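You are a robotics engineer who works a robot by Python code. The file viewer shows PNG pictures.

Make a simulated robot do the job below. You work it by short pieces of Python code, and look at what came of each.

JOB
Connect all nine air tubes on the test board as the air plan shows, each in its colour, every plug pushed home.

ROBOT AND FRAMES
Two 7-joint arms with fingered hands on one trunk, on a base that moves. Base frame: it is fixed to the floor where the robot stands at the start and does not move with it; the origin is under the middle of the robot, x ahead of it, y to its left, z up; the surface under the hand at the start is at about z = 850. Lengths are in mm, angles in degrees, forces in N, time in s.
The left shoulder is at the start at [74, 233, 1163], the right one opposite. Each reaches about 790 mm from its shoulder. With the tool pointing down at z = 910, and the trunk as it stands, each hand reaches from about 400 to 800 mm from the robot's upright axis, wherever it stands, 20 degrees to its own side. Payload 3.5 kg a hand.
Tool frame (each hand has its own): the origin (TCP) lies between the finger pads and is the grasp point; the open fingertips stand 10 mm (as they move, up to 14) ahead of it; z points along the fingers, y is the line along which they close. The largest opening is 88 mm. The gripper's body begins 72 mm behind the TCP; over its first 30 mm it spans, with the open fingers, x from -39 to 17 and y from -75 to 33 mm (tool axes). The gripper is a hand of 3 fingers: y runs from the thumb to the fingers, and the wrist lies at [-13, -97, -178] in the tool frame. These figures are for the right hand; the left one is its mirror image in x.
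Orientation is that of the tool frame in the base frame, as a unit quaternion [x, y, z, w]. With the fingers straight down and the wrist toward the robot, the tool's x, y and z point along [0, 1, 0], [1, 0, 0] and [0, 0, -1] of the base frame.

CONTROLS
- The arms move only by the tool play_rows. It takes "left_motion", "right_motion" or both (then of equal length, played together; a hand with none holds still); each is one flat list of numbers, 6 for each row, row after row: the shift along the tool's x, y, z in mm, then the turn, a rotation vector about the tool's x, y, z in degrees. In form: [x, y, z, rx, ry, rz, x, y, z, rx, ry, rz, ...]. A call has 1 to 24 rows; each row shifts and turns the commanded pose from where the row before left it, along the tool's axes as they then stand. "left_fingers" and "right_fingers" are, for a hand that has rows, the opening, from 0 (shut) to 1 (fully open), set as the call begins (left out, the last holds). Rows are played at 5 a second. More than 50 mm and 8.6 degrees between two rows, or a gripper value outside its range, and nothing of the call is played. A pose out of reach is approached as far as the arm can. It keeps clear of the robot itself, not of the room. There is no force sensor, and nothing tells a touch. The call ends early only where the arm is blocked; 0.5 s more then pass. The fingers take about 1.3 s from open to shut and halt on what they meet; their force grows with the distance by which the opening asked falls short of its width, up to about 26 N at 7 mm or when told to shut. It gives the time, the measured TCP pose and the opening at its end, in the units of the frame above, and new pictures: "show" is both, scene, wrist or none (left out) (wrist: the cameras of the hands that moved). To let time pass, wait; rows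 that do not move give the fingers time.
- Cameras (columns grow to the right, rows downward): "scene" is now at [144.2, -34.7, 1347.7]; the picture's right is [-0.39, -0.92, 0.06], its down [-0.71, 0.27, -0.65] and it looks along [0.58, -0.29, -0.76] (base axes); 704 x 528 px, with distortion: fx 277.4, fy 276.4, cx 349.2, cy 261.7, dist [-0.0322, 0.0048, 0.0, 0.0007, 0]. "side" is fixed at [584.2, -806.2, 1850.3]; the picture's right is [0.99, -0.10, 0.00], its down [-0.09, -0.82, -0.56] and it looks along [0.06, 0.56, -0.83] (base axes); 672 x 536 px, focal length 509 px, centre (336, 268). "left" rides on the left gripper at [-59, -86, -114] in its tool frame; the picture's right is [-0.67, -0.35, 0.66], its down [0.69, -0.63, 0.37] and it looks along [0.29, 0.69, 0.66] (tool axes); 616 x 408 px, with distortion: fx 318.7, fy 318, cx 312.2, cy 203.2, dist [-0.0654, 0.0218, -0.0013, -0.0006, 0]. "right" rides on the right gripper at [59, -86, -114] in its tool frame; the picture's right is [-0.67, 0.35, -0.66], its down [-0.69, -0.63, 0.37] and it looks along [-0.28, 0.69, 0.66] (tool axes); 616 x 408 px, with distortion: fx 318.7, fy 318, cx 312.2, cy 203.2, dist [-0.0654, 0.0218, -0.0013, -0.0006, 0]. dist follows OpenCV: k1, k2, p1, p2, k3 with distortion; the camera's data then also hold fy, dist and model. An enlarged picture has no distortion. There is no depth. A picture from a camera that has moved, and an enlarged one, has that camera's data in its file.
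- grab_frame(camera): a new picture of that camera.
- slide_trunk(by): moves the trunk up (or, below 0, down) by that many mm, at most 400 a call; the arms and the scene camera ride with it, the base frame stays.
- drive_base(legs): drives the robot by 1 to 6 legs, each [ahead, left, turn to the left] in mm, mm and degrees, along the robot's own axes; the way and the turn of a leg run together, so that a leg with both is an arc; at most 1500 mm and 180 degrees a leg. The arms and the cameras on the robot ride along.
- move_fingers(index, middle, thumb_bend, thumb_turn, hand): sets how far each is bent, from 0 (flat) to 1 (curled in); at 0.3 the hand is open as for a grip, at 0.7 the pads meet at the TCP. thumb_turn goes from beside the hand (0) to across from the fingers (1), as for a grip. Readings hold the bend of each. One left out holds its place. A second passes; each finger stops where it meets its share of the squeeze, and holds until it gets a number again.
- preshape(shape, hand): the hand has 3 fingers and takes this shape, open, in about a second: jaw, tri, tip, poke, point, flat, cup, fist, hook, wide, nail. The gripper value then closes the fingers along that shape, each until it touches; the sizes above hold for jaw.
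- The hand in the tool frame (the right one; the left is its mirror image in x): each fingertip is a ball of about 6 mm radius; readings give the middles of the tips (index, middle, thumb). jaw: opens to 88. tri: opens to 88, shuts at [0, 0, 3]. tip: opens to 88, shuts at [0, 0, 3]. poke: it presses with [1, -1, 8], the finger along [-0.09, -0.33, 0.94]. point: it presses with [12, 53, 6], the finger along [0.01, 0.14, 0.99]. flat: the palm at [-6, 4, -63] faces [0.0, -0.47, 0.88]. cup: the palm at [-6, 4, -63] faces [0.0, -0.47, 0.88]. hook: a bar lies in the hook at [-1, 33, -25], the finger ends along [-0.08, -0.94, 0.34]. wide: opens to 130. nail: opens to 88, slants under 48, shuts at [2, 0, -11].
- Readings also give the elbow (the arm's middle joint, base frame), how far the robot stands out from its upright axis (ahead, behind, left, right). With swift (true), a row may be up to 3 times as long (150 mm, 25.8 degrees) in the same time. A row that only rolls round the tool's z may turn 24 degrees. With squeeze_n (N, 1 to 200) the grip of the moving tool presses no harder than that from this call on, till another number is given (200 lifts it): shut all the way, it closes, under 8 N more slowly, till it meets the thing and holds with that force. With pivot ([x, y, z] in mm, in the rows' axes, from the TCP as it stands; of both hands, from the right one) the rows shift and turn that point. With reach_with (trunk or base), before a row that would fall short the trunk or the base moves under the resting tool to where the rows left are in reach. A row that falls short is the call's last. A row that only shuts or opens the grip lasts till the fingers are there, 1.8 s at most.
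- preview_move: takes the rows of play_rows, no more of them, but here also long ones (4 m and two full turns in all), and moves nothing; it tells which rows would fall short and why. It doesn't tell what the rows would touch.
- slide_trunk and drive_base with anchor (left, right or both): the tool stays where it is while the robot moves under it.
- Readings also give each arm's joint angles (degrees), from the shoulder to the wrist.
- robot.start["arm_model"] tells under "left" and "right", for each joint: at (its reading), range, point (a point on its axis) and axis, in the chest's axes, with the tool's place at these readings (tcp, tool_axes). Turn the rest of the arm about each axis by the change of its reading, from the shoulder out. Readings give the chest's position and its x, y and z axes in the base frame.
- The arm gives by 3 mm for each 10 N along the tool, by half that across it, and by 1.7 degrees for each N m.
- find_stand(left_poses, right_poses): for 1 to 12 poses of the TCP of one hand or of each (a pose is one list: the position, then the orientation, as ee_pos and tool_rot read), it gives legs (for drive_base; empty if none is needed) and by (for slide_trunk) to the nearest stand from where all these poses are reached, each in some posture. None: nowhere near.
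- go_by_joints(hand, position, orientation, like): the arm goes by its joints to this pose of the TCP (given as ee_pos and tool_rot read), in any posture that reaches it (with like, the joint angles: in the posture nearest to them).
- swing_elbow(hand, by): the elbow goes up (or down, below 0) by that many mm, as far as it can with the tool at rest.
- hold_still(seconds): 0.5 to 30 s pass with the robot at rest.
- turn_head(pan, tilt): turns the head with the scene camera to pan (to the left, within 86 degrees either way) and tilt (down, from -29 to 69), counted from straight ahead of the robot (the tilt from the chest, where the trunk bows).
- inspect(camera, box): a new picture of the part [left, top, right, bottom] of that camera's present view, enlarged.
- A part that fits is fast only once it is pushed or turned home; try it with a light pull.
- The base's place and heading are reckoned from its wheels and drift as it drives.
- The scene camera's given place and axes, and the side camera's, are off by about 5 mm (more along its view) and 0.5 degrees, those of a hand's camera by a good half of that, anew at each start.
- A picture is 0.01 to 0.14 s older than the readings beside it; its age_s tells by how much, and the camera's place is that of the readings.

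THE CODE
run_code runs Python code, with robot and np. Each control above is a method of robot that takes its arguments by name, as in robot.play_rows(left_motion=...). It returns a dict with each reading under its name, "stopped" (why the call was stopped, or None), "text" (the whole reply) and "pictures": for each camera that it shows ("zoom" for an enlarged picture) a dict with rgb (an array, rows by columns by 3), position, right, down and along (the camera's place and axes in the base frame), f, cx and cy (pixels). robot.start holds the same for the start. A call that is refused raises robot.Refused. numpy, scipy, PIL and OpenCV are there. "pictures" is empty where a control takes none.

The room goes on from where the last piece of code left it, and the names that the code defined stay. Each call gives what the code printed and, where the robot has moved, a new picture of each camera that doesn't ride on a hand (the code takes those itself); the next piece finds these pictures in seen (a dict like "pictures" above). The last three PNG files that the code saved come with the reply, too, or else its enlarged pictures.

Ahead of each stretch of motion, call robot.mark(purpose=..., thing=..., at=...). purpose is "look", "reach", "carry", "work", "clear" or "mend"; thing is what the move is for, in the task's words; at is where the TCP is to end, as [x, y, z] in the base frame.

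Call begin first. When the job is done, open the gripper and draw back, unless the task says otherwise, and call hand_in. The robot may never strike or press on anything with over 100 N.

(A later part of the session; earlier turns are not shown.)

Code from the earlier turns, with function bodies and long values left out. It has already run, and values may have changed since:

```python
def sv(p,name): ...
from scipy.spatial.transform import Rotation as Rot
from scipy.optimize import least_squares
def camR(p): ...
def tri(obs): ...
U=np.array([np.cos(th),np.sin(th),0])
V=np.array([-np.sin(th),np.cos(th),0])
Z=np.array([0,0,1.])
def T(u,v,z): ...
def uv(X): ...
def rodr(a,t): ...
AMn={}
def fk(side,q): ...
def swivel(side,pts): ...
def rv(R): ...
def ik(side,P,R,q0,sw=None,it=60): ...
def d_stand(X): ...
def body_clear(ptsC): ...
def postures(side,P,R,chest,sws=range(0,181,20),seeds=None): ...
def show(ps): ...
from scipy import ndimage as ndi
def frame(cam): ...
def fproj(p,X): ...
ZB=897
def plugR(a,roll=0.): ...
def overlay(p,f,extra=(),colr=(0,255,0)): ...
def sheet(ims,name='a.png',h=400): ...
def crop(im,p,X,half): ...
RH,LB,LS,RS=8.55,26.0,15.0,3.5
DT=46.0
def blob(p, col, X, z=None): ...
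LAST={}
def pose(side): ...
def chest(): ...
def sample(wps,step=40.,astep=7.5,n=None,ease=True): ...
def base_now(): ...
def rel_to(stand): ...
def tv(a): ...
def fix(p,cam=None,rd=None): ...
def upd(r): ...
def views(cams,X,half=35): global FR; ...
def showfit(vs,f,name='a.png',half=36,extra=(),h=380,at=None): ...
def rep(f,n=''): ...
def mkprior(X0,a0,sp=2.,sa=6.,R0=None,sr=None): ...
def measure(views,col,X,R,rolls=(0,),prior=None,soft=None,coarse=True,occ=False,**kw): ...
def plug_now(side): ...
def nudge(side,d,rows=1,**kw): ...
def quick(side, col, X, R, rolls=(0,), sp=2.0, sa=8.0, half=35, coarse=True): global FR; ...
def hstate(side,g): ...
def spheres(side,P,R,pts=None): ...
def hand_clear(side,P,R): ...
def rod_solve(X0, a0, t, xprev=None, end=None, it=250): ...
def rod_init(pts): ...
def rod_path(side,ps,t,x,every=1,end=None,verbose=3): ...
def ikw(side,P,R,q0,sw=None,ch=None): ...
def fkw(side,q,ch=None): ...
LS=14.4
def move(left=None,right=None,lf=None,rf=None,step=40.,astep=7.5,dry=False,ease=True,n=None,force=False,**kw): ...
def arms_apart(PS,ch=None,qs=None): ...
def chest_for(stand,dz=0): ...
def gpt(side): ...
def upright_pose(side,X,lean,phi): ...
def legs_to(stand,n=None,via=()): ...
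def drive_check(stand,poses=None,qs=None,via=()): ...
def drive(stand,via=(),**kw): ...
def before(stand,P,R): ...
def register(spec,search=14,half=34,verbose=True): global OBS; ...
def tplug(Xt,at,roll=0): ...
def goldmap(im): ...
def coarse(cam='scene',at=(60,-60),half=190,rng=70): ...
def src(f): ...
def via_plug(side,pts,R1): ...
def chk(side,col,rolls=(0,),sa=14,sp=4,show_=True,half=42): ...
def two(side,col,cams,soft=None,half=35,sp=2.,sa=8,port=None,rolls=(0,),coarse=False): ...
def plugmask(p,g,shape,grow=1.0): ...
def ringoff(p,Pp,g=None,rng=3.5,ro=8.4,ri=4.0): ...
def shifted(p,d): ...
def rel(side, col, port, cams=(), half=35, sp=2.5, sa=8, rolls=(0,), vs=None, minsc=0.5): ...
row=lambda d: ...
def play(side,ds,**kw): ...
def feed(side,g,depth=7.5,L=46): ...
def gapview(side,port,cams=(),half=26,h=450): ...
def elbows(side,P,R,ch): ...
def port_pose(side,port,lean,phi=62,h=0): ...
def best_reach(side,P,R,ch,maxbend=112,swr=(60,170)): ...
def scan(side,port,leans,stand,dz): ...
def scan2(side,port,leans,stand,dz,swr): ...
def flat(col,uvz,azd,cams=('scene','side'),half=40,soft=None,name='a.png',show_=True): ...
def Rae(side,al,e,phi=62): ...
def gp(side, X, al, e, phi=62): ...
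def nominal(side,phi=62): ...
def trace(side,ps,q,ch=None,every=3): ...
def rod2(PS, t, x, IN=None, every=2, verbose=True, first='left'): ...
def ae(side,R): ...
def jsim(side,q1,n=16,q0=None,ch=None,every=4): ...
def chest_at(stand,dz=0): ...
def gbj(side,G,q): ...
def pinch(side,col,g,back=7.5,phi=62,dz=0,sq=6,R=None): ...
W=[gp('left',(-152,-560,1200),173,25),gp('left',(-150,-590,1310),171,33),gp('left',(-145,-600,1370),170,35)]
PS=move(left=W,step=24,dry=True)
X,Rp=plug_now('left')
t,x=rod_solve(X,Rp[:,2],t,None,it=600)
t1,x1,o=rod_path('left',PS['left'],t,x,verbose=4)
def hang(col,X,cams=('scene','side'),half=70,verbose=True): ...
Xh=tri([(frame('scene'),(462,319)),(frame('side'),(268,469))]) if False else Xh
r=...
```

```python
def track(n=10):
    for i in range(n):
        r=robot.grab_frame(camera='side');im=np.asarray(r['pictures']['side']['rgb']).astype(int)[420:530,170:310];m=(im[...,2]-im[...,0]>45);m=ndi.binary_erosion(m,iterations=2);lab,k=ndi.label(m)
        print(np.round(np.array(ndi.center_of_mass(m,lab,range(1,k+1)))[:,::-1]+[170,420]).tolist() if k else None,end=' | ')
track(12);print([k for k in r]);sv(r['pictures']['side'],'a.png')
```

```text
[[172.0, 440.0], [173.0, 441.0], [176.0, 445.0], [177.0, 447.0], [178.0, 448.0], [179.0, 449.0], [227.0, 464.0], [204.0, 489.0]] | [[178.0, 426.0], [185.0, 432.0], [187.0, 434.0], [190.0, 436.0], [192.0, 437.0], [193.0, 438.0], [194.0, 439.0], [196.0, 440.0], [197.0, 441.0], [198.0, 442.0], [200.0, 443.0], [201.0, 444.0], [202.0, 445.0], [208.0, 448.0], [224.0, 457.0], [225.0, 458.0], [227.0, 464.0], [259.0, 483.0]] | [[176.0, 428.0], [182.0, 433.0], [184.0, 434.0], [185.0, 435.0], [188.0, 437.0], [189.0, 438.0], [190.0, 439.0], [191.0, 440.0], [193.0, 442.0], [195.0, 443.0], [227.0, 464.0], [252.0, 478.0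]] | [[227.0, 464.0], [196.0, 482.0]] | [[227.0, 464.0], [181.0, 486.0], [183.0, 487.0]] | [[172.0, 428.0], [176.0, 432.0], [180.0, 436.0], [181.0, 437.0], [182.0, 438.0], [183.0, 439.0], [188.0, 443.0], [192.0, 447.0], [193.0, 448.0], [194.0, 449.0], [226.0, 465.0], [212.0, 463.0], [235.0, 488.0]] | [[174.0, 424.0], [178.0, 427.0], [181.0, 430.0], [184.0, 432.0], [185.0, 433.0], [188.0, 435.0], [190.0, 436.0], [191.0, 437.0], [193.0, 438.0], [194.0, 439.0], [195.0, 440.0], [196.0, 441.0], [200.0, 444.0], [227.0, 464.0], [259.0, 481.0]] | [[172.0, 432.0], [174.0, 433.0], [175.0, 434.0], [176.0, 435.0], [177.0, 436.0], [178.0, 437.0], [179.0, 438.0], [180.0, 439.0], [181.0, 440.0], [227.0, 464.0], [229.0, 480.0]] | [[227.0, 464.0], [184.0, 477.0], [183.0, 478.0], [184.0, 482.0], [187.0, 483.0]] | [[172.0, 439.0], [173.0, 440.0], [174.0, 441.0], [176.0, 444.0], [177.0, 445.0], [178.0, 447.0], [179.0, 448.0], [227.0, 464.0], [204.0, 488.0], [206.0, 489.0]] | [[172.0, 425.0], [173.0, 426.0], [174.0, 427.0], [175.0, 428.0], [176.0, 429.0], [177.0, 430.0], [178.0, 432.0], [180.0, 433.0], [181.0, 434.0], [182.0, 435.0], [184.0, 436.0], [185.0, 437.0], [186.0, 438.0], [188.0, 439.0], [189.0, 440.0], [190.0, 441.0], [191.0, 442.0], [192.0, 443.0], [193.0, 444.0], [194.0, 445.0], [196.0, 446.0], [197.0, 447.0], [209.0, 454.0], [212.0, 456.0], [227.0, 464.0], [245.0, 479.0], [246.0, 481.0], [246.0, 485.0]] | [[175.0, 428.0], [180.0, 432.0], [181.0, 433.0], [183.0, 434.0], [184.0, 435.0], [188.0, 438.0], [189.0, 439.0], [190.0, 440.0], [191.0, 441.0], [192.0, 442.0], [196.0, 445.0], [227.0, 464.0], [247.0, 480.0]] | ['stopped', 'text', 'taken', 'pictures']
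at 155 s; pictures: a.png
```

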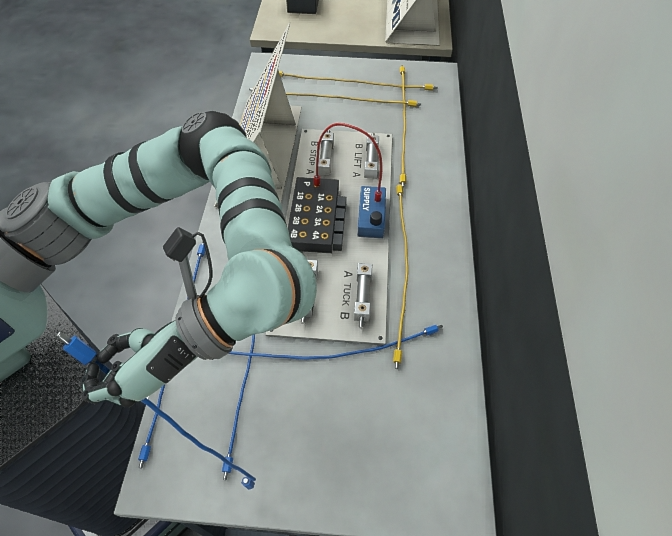

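```python
A_=fix(seen['scene'],'scene');B_=fix(seen['side'],'side')
def bc(p,c,col='b',w=14):
    im=np.asarray(p['rgb']).astype(int)[c[1]-w:c[1]+w,c[0]-w:c[0]+w];d=ndi.distance_transform_edt(im[...,2]-im[...,0]>35);m=d>=d.max()*0.75;return np.array(ndi.center_of_mass(m))[::-1]+[c[0]-w,c[1]-w]
ca,cb=bc(A_,(462,319)),bc(B_,(268,469));print(ca,cb)
s_=least_squares(lambda X:np.r_[fproj(A_,X)-ca,fproj(B_,X)-cb],T(-20,-600,930));print(uv(s_.x),s_.fun)
sheet([crop(np.asarray(p['rgb']),p,s_.x,50) for p in (A_,B_)],'a.png',300)
X,Rp=plug_now('left');print(np.linalg.norm(s_.x-X))
Gt=gp('left',(-228,-622,1325),170,35);move(left=[Gt],dry=True);print(uv(Gt[0]))
```

```text
[461.1 319.6] [269.89 470.67]
[ -16.6  -599.56  926.62] [ 0.05  0.03  0.02 -0.04]
479.82896596250356
sim left rows 4 stand 340 table 351 board 409 lim 19 body 268 err 0.0 dq 9 (part 29) q [114.  79. -91. 104. -20.  77. 153.] sw 104
[-235.52 -623.72 1319.13]
at 155 s; pictures: a.png
```

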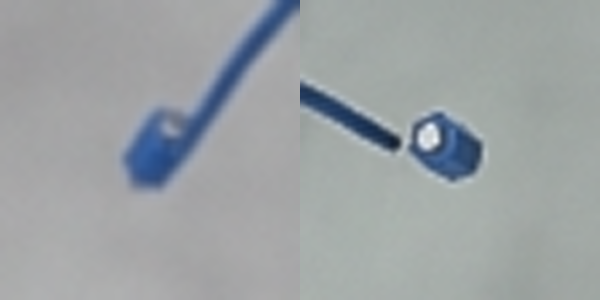

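```python
Gt=gp('left',(-222,-620,1327),170,35)
move(left=[Gt],n=7,ease=False);upd(robot.hold_still(seconds=2))
def track(n=4,box=(120,440,300,530)):
    for i in range(n):
        r=robot.grab_frame(camera='side');im=np.asarray(r['pictures']['side']['rgb']).astype(int)[box[1]:box[3],box[0]:box[2]];m=ndi.distance_transform_edt(im[...,2]-im[...,0]>35)>3.2;lab,k=ndi.label(m)
        print(np.round(np.array(ndi.center_of_mass(m,lab,range(1,k+1)))[:,::-1]+box[:2],1).tolist() if k else None,end=' | ')
track(5)
```

```text
left t 159.2 at [-228.79 -621.21 1321.4 ] miss [0.83 0.34 0.27] 0.26 deg grip 0.0 q [114  79 -91 104 -20  78 152] elbow [ -99. -268. 1373.]
[[120.0, 447.0], [143.3, 454.5], [227.0, 464.1], [196.7, 493.7]] | [[144.1, 452.4], [227.0, 464.1]] | [[144.1, 452.4], [227.0, 464.1], [163.0, 493.0], [162.0, 494.5]] | [[144.1, 452.4], [120.0, 452.0], [227.0, 464.1], [180.0, 498.0], [179.0, 499.0]] | [[120.3, 447.7], [143.1, 455.1], [122.0, 449.0], [227.0, 464.2], [196.8, 496.2]] |
at 163 s; pictures: scene, side
```

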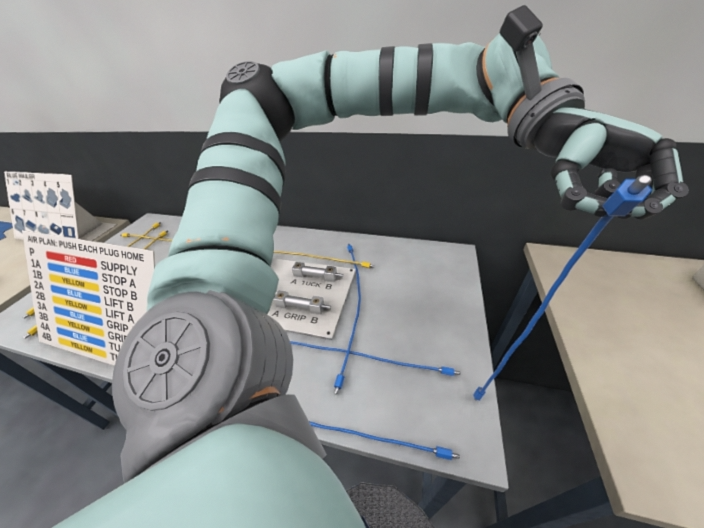

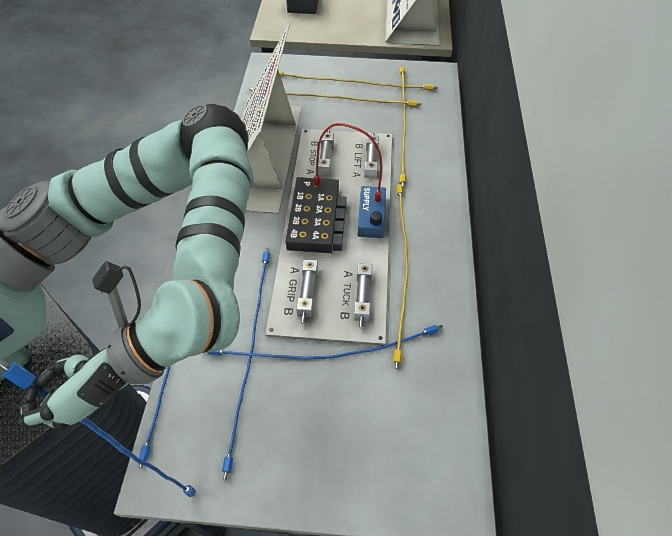

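```python
def pair(ca,cb,col='b'):
    A_=fix(seen['scene'],'scene');B_=fix(seen['side'],'side');ca,cb=bc(A_,ca),bc(B_,cb)
    s_=least_squares(lambda X:np.r_[fproj(A_,X)-ca,fproj(B_,X)-cb],T(-20,-600,930));print(uv(s_.x),s_.fun);sheet([crop(np.asarray(p['rgb']),p,s_.x,50) for p in (A_,B_)],'a.png',300);return s_.x
Xh=pair((479,393),(189,491))
```

```text
[-155.74 -637.01  883.25] [ 0.47  0.28  0.32 -0.4 ]
at 163 s; pictures: a.png
```

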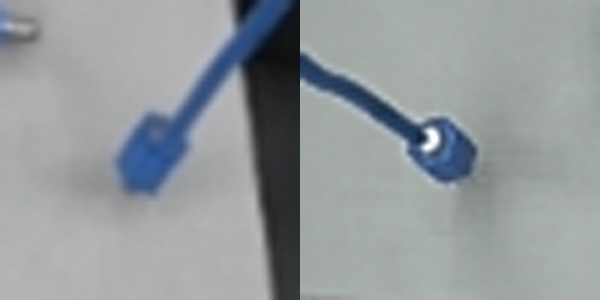

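```python
nudge('left',-Z*6,rows=2);upd(robot.hold_still(seconds=1.5));track(4)
```

```text
t 166.5 asked [ 0.  0. -6.] went [-0.17 -0.14 -7.2 ] at [-229.08 -621.28 1314.3 ] grip 0.0 [[-2.1, 4.0, -8.8], [0.0, -10.1, -11.5]]
[[144.1, 452.4], [120.3, 452.7], [126.0, 457.0], [127.0, 458.0], [227.0, 464.1]] | [[144.1, 452.4], [120.3, 452.7], [126.0, 457.0], [127.0, 458.0], [226.9, 464.0]] | [[144.1, 452.4], [120.3, 452.7], [126.0, 457.0], [127.0, 458.0], [227.0, 464.2]] | [[144.1, 452.4], [120.0, 452.0], [127.0, 458.0], [227.0, 464.0]] |
at 168 s; pictures: scene, side
```

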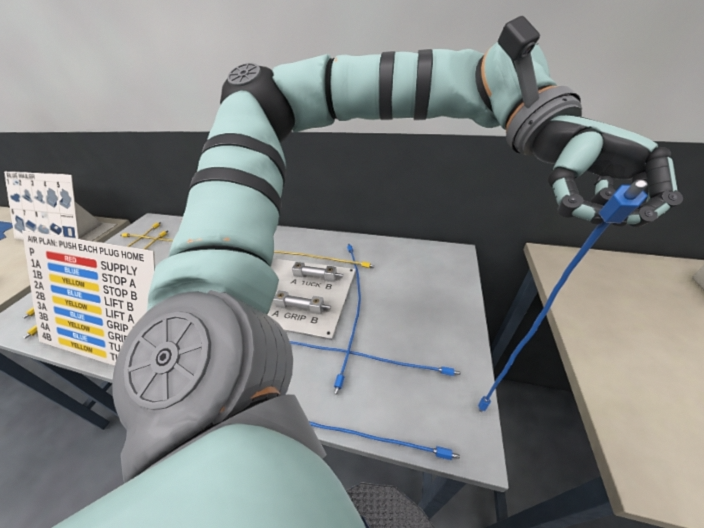

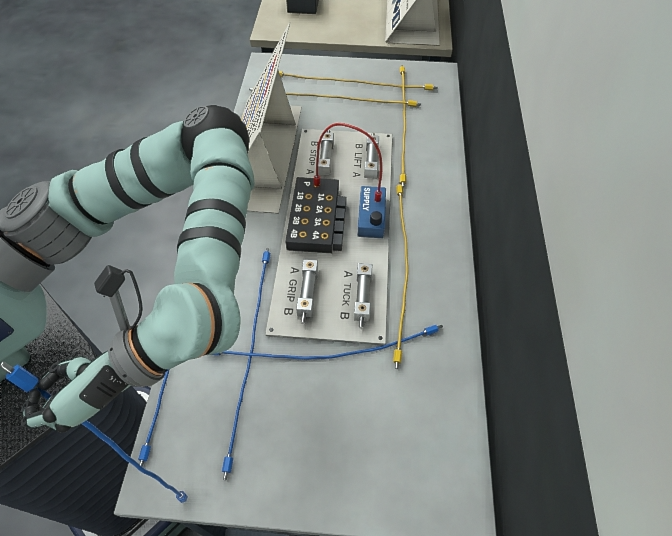

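```python
Xh=pair((484,403),(181,496))
def standing(col,X,cams=('scene','side'),a0=-Z,soft=None):
    vs=views(list(cams),X,40);pr=lambda X,R:np.array([((X+R[:,2]*(LB/2+LS))[2]-(ZB-DT))/1.5,(R[:,2]-a0)@U/0.3,(R[:,2]-a0)@V/0.3])
    g=measure(vs,col,X,plugR(a0+U*1e-3,0),rolls=(0,20,40),prior=pr,soft=soft or [0]+[1.5]*(len(vs)-1),occ=True);rep(g);showfit(vs,g,h=400);return g
gS=standing('b',Xh)
def side_pose(side,g,lean,phi=62,back=7.5):
    a=g['a'];R0=Rae(side,lean,-90,phi);k=np.cross(-Z,a);R=Rot.from_rotvec(k/np.linalg.norm(k)*np.arccos(-a[2])).as_matrix()@R0 if np.linalg.norm(k)>1e-6 else R0
    return g['X']-a*(LB/2+back)-R@gpt(side),R
GR=side_pose('right',gS,190);print(uv(GR[0]),hand_clear('right',*GR));show(postures('right',*GR,chest(),sws=(70,90,110)))
```

```text
[-172.17 -645.87  879.37] [ 0.87  0.51  0.63 -0.74]
 [-171.52 -645.77  877.02] a [-0.09, 0.016, -0.996] tip [-173.99 -645.34  849.74] inl 0.56 n 61 sc 7.0 sd [0.54 0.52 1.13] [0.65 0.57 1.12] off [[0.0, 0.0], [-0.2, 0.1]]
[-161.7  -641.55  894.32] board 305 (part 9) stand 639
  sw 70 [  52   26  -69   91  106  -31 -109] lim 49 stand 639 tab 103 body 175 [-536. -896. 1044.]
  sw 70 [ 52  26 -69  91 -90  31  55] lim 49 stand 639 tab 103 body 175 [-536. -896. 1045.]
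  sw 90 [  66   29  -87   91  131  -15 -129] lim 33 stand 639 tab 103 body 193 [-506. -916. 1102.]
  sw 90 [ 66  29 -87  91 -57  15  43] lim 52 stand 639 tab 103 body 193 [-506. -916. 1102.]
  sw 110 [  79   27 -104   91 -139  -12  151] lim 21 stand 639 tab 103 body 201 [-471. -913. 1160.]
  sw 110 [  79   27 -104   91   35   12  -35] lim 43 stand 639 tab 103 body 201 [-471. -913. 1160.]
at 168 s; pictures: a.png
```

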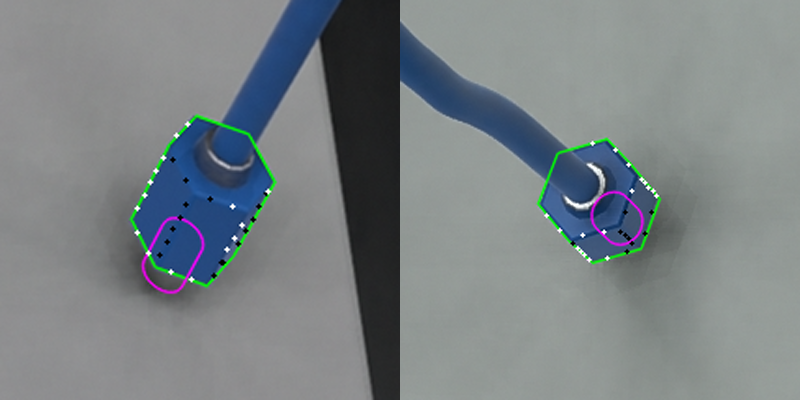

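```python
GR=side_pose('right',gS,205);HR=(GR[0]-GR[1][:,2]*45,GR[1]);qh=ikw('right',*HR,[66,29,-87,91,-57,25,43],85);print(qh.round(),LAST['right_joint angles'],LAST['right_grip_width']);jsim('right',qh,every=2)
trace('right',sample([HR,GR],10),qh);
q0=np.array(LAST['right_joint angles']);print(arms_apart({'right':[fkw('right',q0*(1-k)+qh*k) for k in np.linspace(0,1,12)]}))
```

```text
[ 62.  34. -78.  91. -56.  41.  22.] [19.3, 73.1, 4.8, 121.1, 24.4, -51.3, 5.9] 29.0
   [ -418. -1155.  1271.] stand 842 board 726 low 1091 body 274
   [ -360. -1138.  1239.] stand 842 board 726 low 1071 body 275
   [ -297. -1101.  1207.] stand 843 board 726 low 1054 body 272
   [ -237. -1044.  1173.] stand 843 board 725 low 1042 body 262
   [-187. -968. 1135.] stand 843 board 664 low 1031 body 251
   [-154. -881. 1092.] stand 843 board 571 low 998 body 239
   [-145. -791. 1041.] stand 782 board 474 low 966 body 228
   [-160. -712.  982.] stand 710 board 393 low 935 body 217
   [-197. -657.  918.] stand 662 board 342 low 907 body 208
   0 [-194. -655.  916.] [ 62  33 -78  90 -56  41  21] sw 85 lim 54 stand 661 body 208 e 0
   3 [-173. -645.  902.] [ 62  27 -78  83 -56  43  19] sw 83 lim 50 stand 651 body 202 e 0
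   5 [-163. -640.  894.] [ 62  25 -78  79 -56  44  17] sw 82 lim 48 stand 646 body 197 e 0
251.6721810013691
at 168 s; pictures: none, as the robot has not moved
```

```python
robot.mark(purpose='reach',thing='blue tube for 1A - STOP A, second plug',at=[float(v) for v in GR[0]])
HR=(GR[0]-GR[1][:,2]*65,GR[1]);qh=ikw('right',*HR,qh,85);gbj('right',HR,qh)
move(right=[(GR[0]-GR[1][:,2]*22,GR[1])],step=20)
vs=views(['right','scene','side'],gS['X'],35);gS2=measure(vs,'b',gS['X'],gS['R'],prior=mkprior(gS['X'],gS['a'],3,6),soft=[0,1.5,1.5],occ=True);rep(gS2);showfit(vs,gS2,h=400)
```

```text
right t 170.4 at [-211.61 -665.07  928.3 ] q [ 62  38 -77  97 -58  40  25] elbow [-546. -946. 1104.]
right t 171.9 at [-179.81 -645.59  907.4 ] miss [0.43 2.33 1.18] 0.28 deg grip 29.1 q [ 62  30 -77  88 -58  42  22] elbow [-521. -918. 1088.]
 [-170.79 -645.37  876.52] a [-0.126, 0.017, -0.992] tip [-174.25 -644.9   849.34] inl 0.80 n 82 sc 20.9 sd [0.4  0.39 0.17] [0.33 0.41 0.74] off [[0.0, 0.0], [0.4, 0.2], [-0.7, 0.3]]
at 172 s; pictures: scene, side, a.png
```

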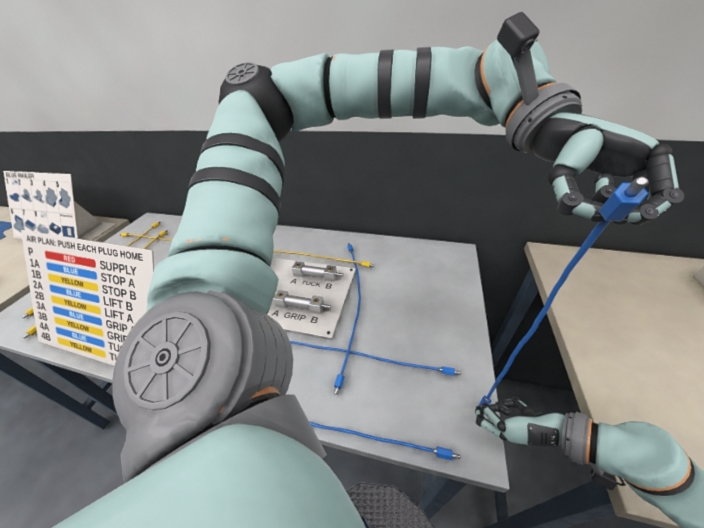

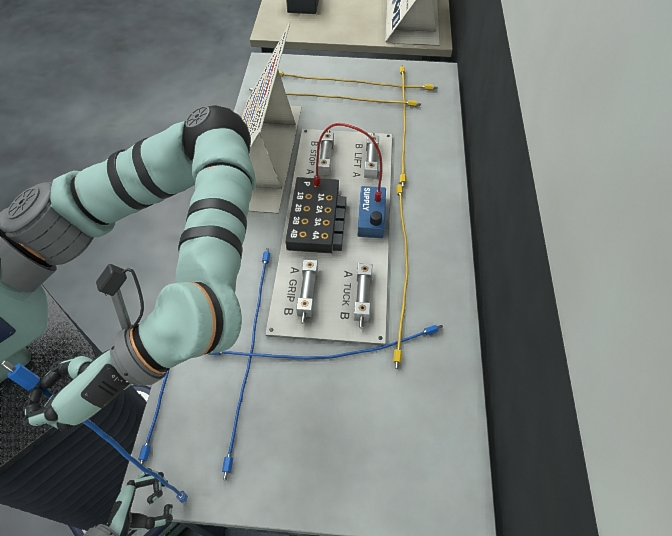

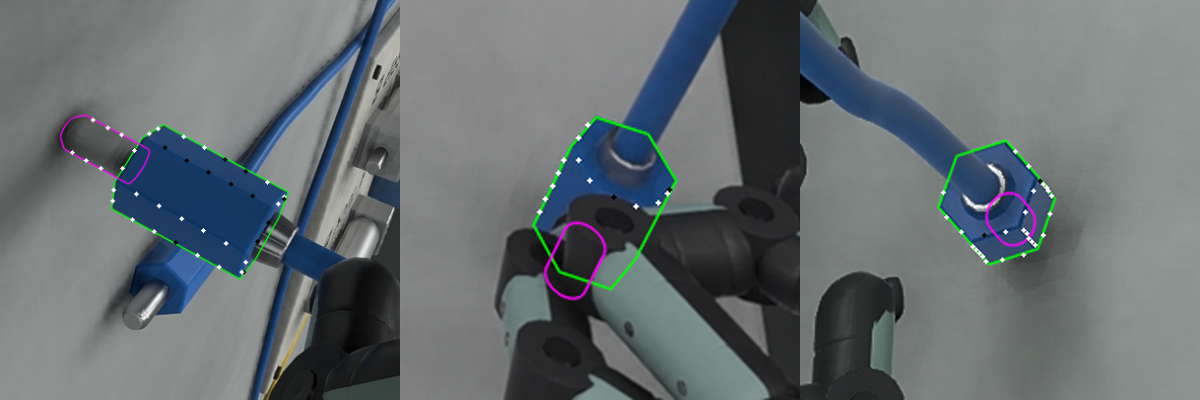

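```python
GR=side_pose('right',gS2,205)
g2=pinch('right','b',gS2,R=GR[1],sq=12)
```

```text
right t 173.1 at [-161.99 -640.5   893.8 ] miss [-0.49 -1.22  0.13] 0.41 deg grip 29.1 q [ 63  25 -78  80 -57  44  20] elbow [-499. -903. 1086.]
[[2.9, 5.6, -10.3], [-6.6, -2.8, -40.6], [1.6, -10.2, -11.2]]
 [-170.43 -645.3   876.23] a [-0.145, 0.013, -0.989] tip [-174.4  -644.95  849.12] inl 0.77 n 39 sc 14.1 sd [0.45 0.49 0.2 ] [1.4  0.34 0.97] off [[0.0, 0.0]]
  centre [20.1  -2.48  2.2 ] phi 63.0 yaw 0.6 off-flat -2 tips in plug [[8.9, 0.8, -20.9], [-5.1, -6.5, -22.6]] inl 0.77 n 39
at 175 s; pictures: scene, side, a.png
```

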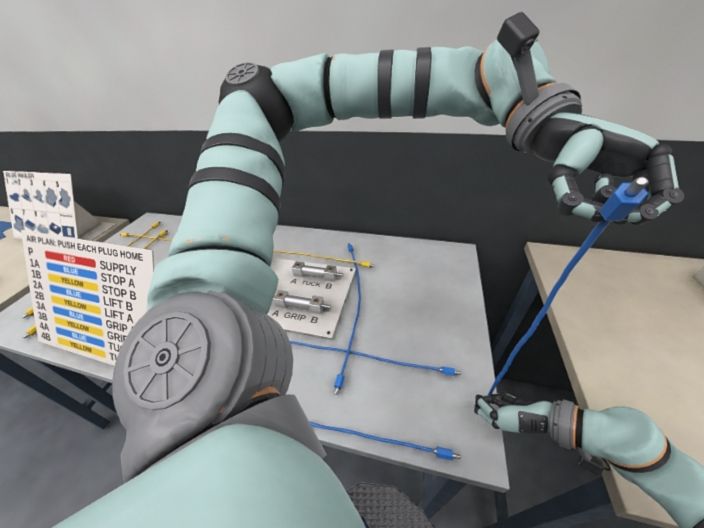

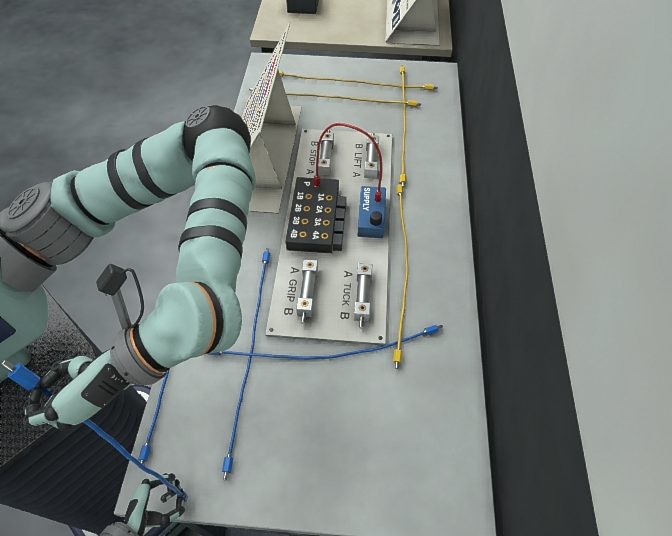

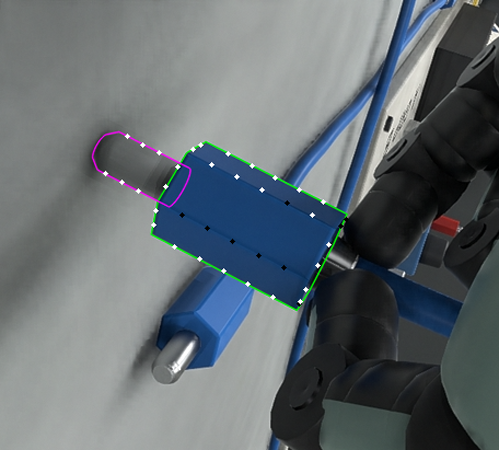

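```python
def rob(x,y,z):
    b=base_now();return tuple(np.r_[b[:2]+rodr(Z,np.radians(b[2]))[:2,:2]@[x,y],z])
def trunk_dz(): return 231-LAST['trunk travel left (down, up)'][1]
hd=base_now()[2]
WL=[gp('left',(-235,-635,1325),162,10),gp('left',(-215,-665,1270),140,-30),gp('left',(-140,-700,1160),115,-68),gp('left',rob(545,130,1060),137+hd,-90)]
WR=[gp('right',(-150,-700,935),200,-86),gp('right',(-110,-790,985),192,-90),gp('right',(-95,-850,1025),184,-90),gp('right',rob(605,-20,1060),217+hd,-90)]
PS=move(left=WL,right=WR,dry=True,step=30,astep=6.5)
QL=trace('left',PS['left'],LAST['left_joint angles']);QR=trace('right',PS['right'],LAST['right_joint angles'])
X,Rp=plug_now('left');X2,R2=plug_now('right');t=rod_init([X,X-Rp[:,2]*60-Z*20,X2+Z*200,X2]);t,x=rod_solve(X,Rp[:,2],t,None,end=(X2,R2[:,2]),it=800)
t2,x2,o=rod2(PS,t,x,every=3)
```

```text
sim left rows 24 stand 295 table 191 board 247 lim 20 body 221 err 0.2 dq 17 (part 24) q [ 66.  62. -64.  87. -45.  54.  16.] sw 90
sim right rows 24 stand 651 table 41 board 315 lim 49 body 201 err 0.3 dq 3 (part 15) q [ 74.  43. -66.  74. -52.  43.  31.] sw 86
arms apart 99
   0 [-232. -621. 1315.] [115  78 -91 104 -23  78 152] sw 105 lim 20 stand 340 body 268 e 0
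   3 [-240. -634. 1317.] [122  74 -91 101 -35  80 150] sw 106 lim 22 stand 364 body 262 e 0
   6 [-235. -647. 1308.] [126  70 -90 100 -45  81 141] sw 108 lim 31 stand 378 body 247 e 0
   9 [-224. -660. 1281.] [126  69 -90 104 -53  76 132] sw 110 lim 40 stand 380 body 231 e 0
   12 [-207. -676. 1246.] [123  70 -90 110 -60  65 124] sw 110 lim 34 stand 375 body 221 e 0
   15 [-177. -691. 1204.] [115  73 -89 116 -65  51 112] sw 108 lim 28 stand 357 body 225 e 0
   18 [-138. -709. 1152.] [ 99  75 -85 115 -62  38  86] sw 104 lim 29 stand 327 body 239 e 0
   21 [ -83. -730. 1089.] [ 74  69 -70 100 -48  43  39] sw 95 lim 44 stand 295 body 280 e 0
   23 [ -54. -740. 1058.] [ 66  62 -64  87 -45  54  16] sw 90 lim 57 stand 298 body 287 e 0
   0 [-161. -645.  898.] [ 63  26 -78  80 -57  45  20] sw 83 lim 49 stand 651 body 201 e 0
   3 [-150. -676.  920.] [ 65  29 -76  81 -57  43  22] sw 84 lim 52 stand 680 body 213 e 0
   6 [-137. -709.  940.] [ 66  31 -74  80 -56  45  21] sw 84 lim 54 stand 710 body 222 e 0
   9 [-121. -741.  958.] [ 67  32 -71  77 -55  47  18] sw 83 lim 55 stand 741 body 225 e 0
   12 [-106. -773.  976.] [ 67  33 -68  72 -54  50  16] sw 82 lim 56 stand 772 body 228 e 0
   15 [ -96. -807.  995.] [ 69  34 -67  70 -53  51  17] sw 83 lim 57 stand 804 body 232 e 0
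   18 [ -88. -839. 1017.] [ 71  36 -66  68 -52  50  20] sw 83 lim 59 stand 834 body 237 e 0
   21 [ -89. -869. 1043.] [ 73  40 -66  71 -52  46  26] sw 84 lim 63 stand 841 body 246 e 0
   23 [ -94. -882. 1058.] [ 74  43 -66  74 -52  43  31] sw 86 lim 66 stand 841 body 252 e 0
   0 chord 462 top 1336 hands 33 24 torque left phi 14 all 14; other phi 1 all 2 miss 0.9
   3 chord 446 top 1334 hands 33 23 torque left phi 16 all 17; other phi -1 all 1 miss 3.0
   6 chord 420 top 1320 hands 33 24 torque left phi 16 all 16; other phi -4 all 4 miss 3.7
   9 chord 379 top 1290 hands 33 25 torque left phi 14 all 14; other phi -5 all 9 miss 4.2
   12 chord 331 top 1265 hands 32 26 torque left phi 12 all 12; other phi -5 all 12 miss 4.4
   15 chord 274 top 1248 hands 31 27 torque left phi 8 all 9; other phi -5 all 15 miss 4.5
   18 chord 215 top 1239 hands 30 27 torque left phi 3 all 4; other phi -3 all 17 miss 4.5
   21 chord 166 top 1237 hands 29 26 torque left phi -4 all 5; other phi 1 all 15 miss 4.1
   23 chord 167 top 1232 hands 28 24 torque left phi -7 all 8; other phi 2 all 9 miss 3.6
at 175 s; pictures: none, as the robot has not moved
```

```python
def descent(st,side,A,q,port,lean,dz1,dz0=230,z0=1220,verbose=False):
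    # A: carry pose at the stand (trunk dz0); over the port, trunk down to dz1, arm down
    lim=AMn[side]['lim'];B=port_pose(side,port,lean);w=[1e9,1e9,0,1e9]
    steps=[(ps,dz0) for ps in sample([A,(np.r_[B[0][:2],A[0][2]],B[1])],30,7)]+[((np.r_[B[0][:2],A[0][2]-d],B[1]),dz0-d) for d in np.linspace(0,dz0-dz1,8)]
    steps+=[(ps,dz1) for ps in sample([steps[-1][0],B],30,7)]
    for (P,R),dz in steps:
        pc,Rc=chest_at(st,dz);q,e=ik(side,Rc.T@(P-pc),Rc.T@R,q,None,30);pts=fk(side,q)[2];S=spheres(side,P,R,pts@Rc.T+pc);ds=d_stand(S[:,:3])-S[:,3]
        w=[min(w[0],ds.min()),min(w[1],np.minimum(q-lim[:,0],lim[:,1]-q).min()),max(w[2],e),min(w[3],body_clear(pts))]
        if verbose: print('   dz',round(dz),uv(P).round(),q.round(),'sw %.0f stand %.0f (%d)'%(swivel(side,pts),ds.min(),ds.argmin()))
    print(st,side,port,lean,'stand %.0f lim %.0f err %.0f body %.0f'%tuple(w),q.round(),'sw %.0f'%swivel(side,pts));return q
for st in ((-550,340,-30),(-550,370,-30),(-550,370,-25),(-550,400,-27)):
    Rw,tw=rel_to(st)
    for s_,q,port,leans in (('left',QL[-1],'STOPA',(100,110,120)),('right',QR[-1],'1A',(190,))):
        A=(Rw@PS[s_][-1][0]+tw+Z*160,Rw@PS[s_][-1][1])
        for l in leans: descent(st,s_,A,q,port,l,0)
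```

```text
(-550, 340, -30) left STOPA 100 stand 39 lim 60 err 0 body 271 [ 64.  59. -64.  80. -46.  65.   1.] sw 89
(-550, 340, -30) left STOPA 110 stand 37 lim 51 err 0 body 280 [ 61.  63. -63.  89. -44.  48.  13.] sw 89
(-550, 340, -30) left STOPA 120 stand 31 lim 42 err 0 body 281 [ 60.  66. -64.  97. -44.  31.  26.] sw 91
(-550, 340, -30) right 1A 190 stand 32 lim 26 err 0 body 191 [ 77.  28. -66.  55. -53.  47.  20.] sw 82
(-550, 370, -30) left STOPA 100 stand 43 lim 60 err 0 body 261 [ 67.  55. -65.  76. -47.  64.   3.] sw 88
(-550, 370, -30) left STOPA 110 stand 41 lim 54 err 0 body 271 [ 64.  58. -64.  86. -45.  47.  15.] sw 88
(-550, 370, -30) left STOPA 120 stand 35 lim 46 err 0 body 278 [ 64.  62. -66.  94. -46.  29.  29.] sw 91
(-550, 370, -30) right 1A 190 stand -42 lim 0 err 536 body 97 [  74.  -17. -113.    2.  -76.  164. -105.] sw -61
(-550, 370, -25) left STOPA 100 stand 31 lim 50 err 0 body 242 [ 72.  46. -67.  69. -49.  68.   1.] sw 87
(-550, 370, -25) left STOPA 110 stand 32 lim 60 err 0 body 254 [ 69.  51. -66.  79. -47.  50.  14.] sw 87
(-550, 370, -25) left STOPA 120 stand 27 lim 51 err 0 body 262 [ 68.  54. -68.  88. -48.  33.  28.] sw 89
(-550, 370, -25) right 1A 190 stand 32 lim 37 err 0 body 219 [ 73.  38. -64.  61. -52.  48.  20.] sw 82
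(-550, 400, -27) left STOPA 100 stand 37 lim 47 err 0 body 237 [ 72.  45. -67.  67. -49.  66.   2.] sw 87
(-550, 400, -27) left STOPA 110 stand 38 lim 61 err 0 body 250 [ 70.  49. -66.  78. -47.  48.  16.] sw 87
(-550, 400, -27) left STOPA 120 stand 33 lim 53 err 0 body 258 [ 69.  52. -69.  87. -48.  31.  31.] sw 90
(-550, 400, -27) right 1A 190 stand -48 lim 0 err 524 body 95 [  70.   -6. -127.    2.  -89.  164. -138.] sw -44
at 175 s; pictures: none, as the robot has not moved
```

```python
robot.mark(purpose='carry',thing='blue tube to 1A and STOP A',at=[float(v) for v in port_pose('right','1A',190,h=20)[0]])
move(left=WL,right=WR,step=30,astep=6.5)
def chk2(col):
    ims=[];out={}
    for s_ in ('left','right'):
        X,Rp=plug_now(s_);p,g=quick(s_,col,X,Rp,rolls=(0,20,40),sp=4,sa=14,half=42);print(s_,'a',tv(g['a']).round(2).tolist(),end='');hstate(s_,g);ims.append(crop(overlay(p,g),p,X,42));out[s_]=g
    sheet(ims,'a.png',400);return out
gg=chk2('b')
```

```text
left t 180.6 at [ -55.93 -741.32 1058.  ] miss [-2.07 -0.9   0.46] 0.10 deg grip 0.0 q [ 66  63 -64  89 -46  54  17] elbow [ -63. -306. 1189.]
right t 180.6 at [ -93.54 -883.62 1055.2 ] miss [ 0.3  -2.16 -2.34] 0.63 deg grip 0.5 q [ 74  44 -66  74 -52  43  31] elbow [-540. -967. 1172.]
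left a [0.06, 0.24, -0.97]  centre [-21.5   -6.49  -3.41] phi 75.2 yaw -4.8 off-flat 8 tips in plug [[-6.4, -6.0, -21.0], [5.6, 3.3, -21.5]] inl 0.83 n 42
right a [-0.09, -0.12, -0.99]  centre [20.93 -5.31  1.06] phi 66.9 yaw -7.5 off-flat 3 tips in plug [[8.0, 1.3, -20.9], [-4.6, -7.0, -22.0]] inl 0.82 n 38
at 181 s; pictures: scene, side, a.png
```

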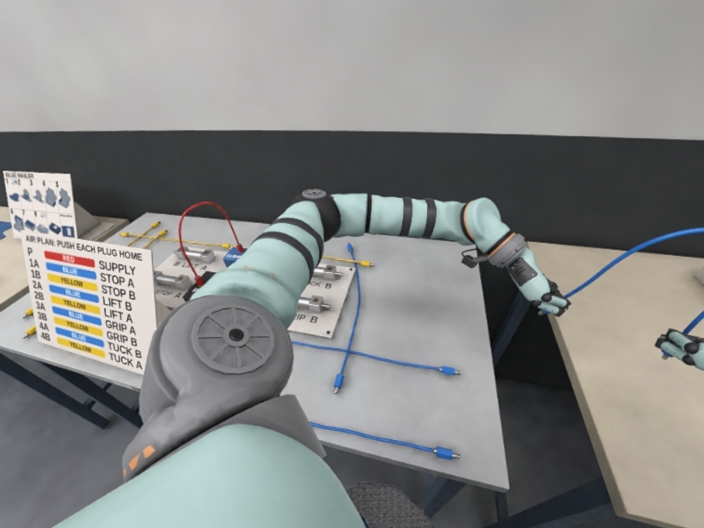

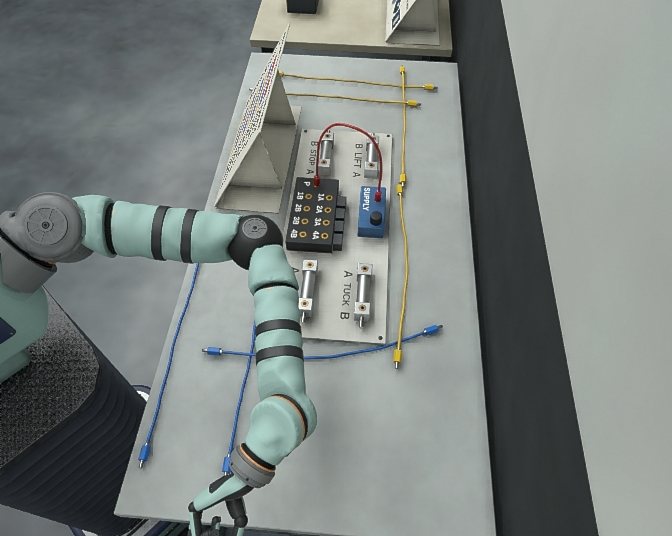

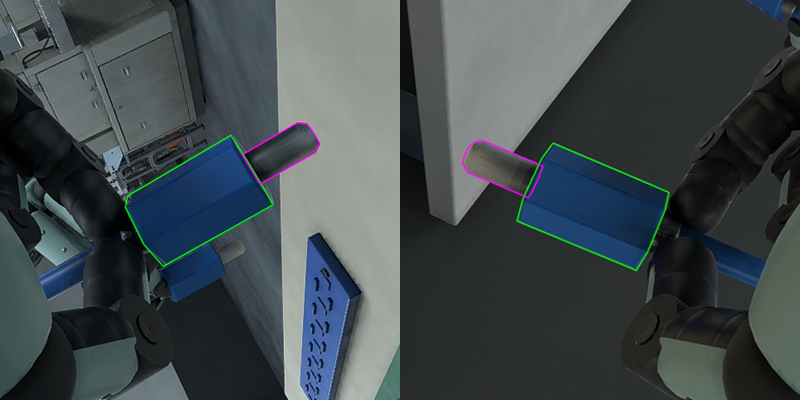

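```python
r=upd(robot.slide_trunk(by=155));print(uv(pose('left')[0]),uv(pose('right')[0]),LAST['trunk travel left (down, up)'],LAST['left_joint angles'],LAST['right_joint angles'])
a_=chest_at(base_now(),225);print(tv(a_[0]-chest()[0]),np.degrees(rv(a_[1]@chest()[1].T)))
ST=(-552,335,-28);drive_check(ST);print(LAST['stands out'])
```

```text
[ -53.77 -742.29 1211.9 ] [ -93.07 -883.42 1207.7 ] [-449.0, 6.0] [61.0, 56.6, -59.9, 81.1, -51.3, 59.4, 16.2] [70.9, 38.2, -66.1, 65.2, -51.9, 47.9, 25.6]
[-3.43  4.41  8.09] [-0.14 -0.15 -0.24]
drive [[-246.0, 324.0, 6.0], [-210.0, 348.0, 6.0]] stand/board/lowest {'left': (114, 270, 1195), 'right': (109, 280, 1191)}
[630.0, 256.0, 502.0, 409.0]
at 183 s; pictures: scene, side
```

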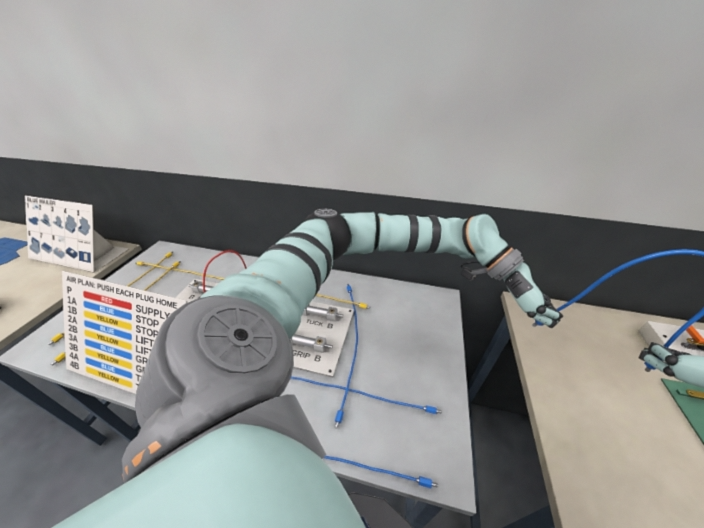

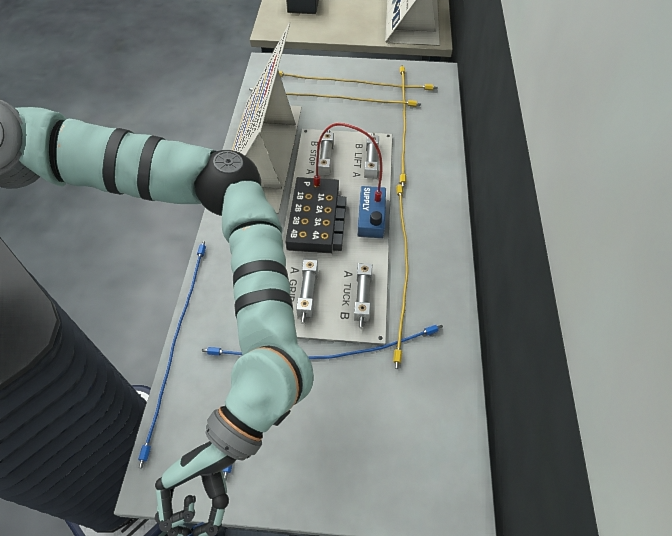

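```python
upd(robot.turn_head(pan=3,tilt=50))
r=drive((-580,335,-28),via=[(-582,-380,-39)])
coarse('scene',at=(60,-20),half=260)
```

```text
t 190.3 base [-584.63  343.61  -27.47] L [ -42.26  199.82 1213.6 ] R [ -48.05   52.76 1210.7 ]
coarse: score 2.6 turn 1.0 du 1 dv 18
at 191 s; pictures: scene, side, 570_zoom.png
```

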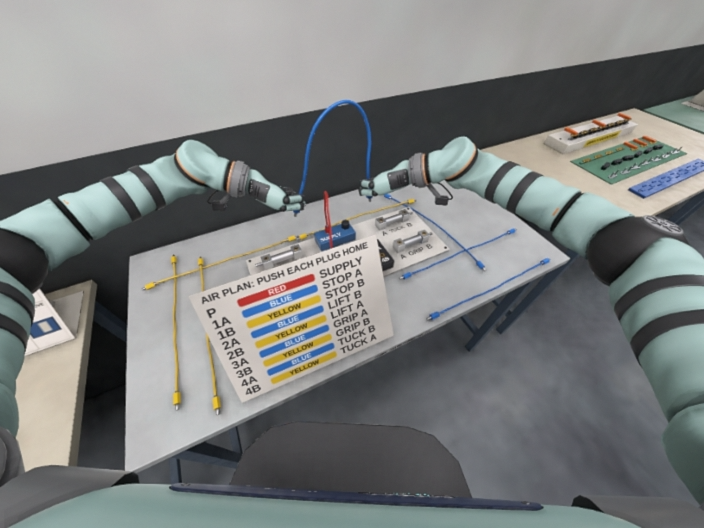

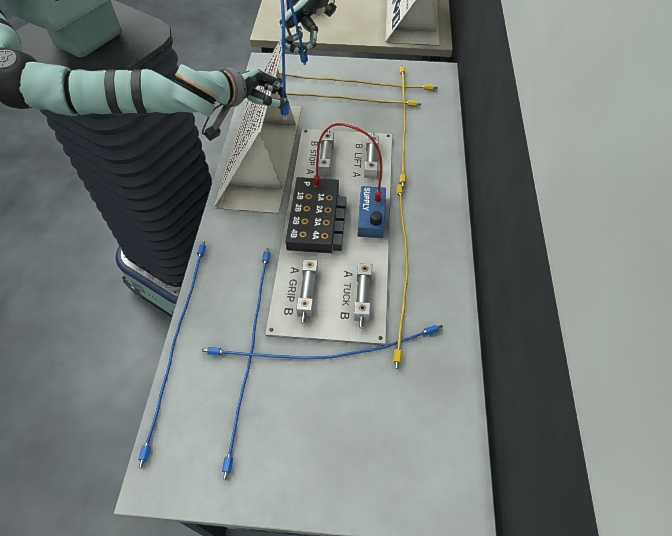

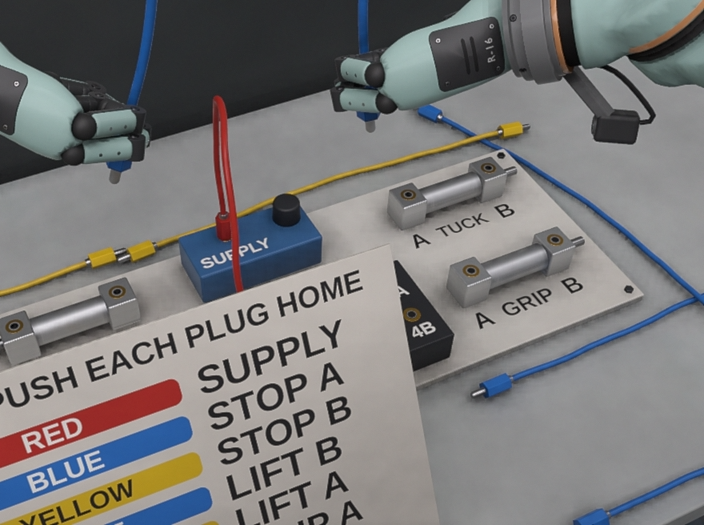

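```python
o=register({'scene':['LIFTA','LIFTB','TUCKA','TUCKB','GRIPA','GRIPB','4B']},search=8)
F=frame('right');F2=frame('left');sheet([np.asarray(F2['rgb']),np.asarray(F['rgb'])],'a.png',408)
```

```text
scene LIFTA [0.25 0.15] r 8.31 rms 0.07 sc 0.86 n 72
scene LIFTB [0.3  0.04] r 8.34 rms 0.08 sc 0.86 n 72
scene TUCKA [-0.3   0.16] r 8.34 rms 0.08 sc 0.85 n 72
scene TUCKB [-0.28  0.35] r 8.38 rms 0.13 sc 0.85 n 72
scene GRIPA [-0.09  0.29] r 8.32 rms 0.06 sc 0.87 n 72
scene GRIPB [-0.11  0.36] r 8.32 rms 0.08 sc 0.87 n 72
scene 4B [-0.04  0.6 ] r 8.52 rms 0.06 sc 0.87 n 72
left [ 1.25 -1.98 -0.15 -0.01 -0.16  0.21] sd [0.53 0.46 0.78 0.11 0.12 0.1 ] rms 0.03 max 0.06 n 7
right [-0.16  1.04  3.17  0.1  -0.18  0.05] sd [0.35 0.37 0.68 0.09 0.07 0.07] rms 0.03 max 0.09 n 15
scene [ 1.56 -2.23 -0.09 -0.09  0.75  0.29] sd [0.83 0.72 0.71 0.05 0.07 0.07] rms 0.05 max 0.13 n 48
side [-3.04  0.39  0.1  -0.19  0.15 -0.02] sd [1.2  0.74 0.76 0.03 0.05 0.06] rms 0.02 max 0.08 n 18
ZB 895.88 +- 0.46 stand [635.55 -10.81] -11.320702503851297 tips rms 0.35
base [-581.06  334.25  -28.38] new obs 7 max res 0.13
at 191 s; pictures: a.png
```

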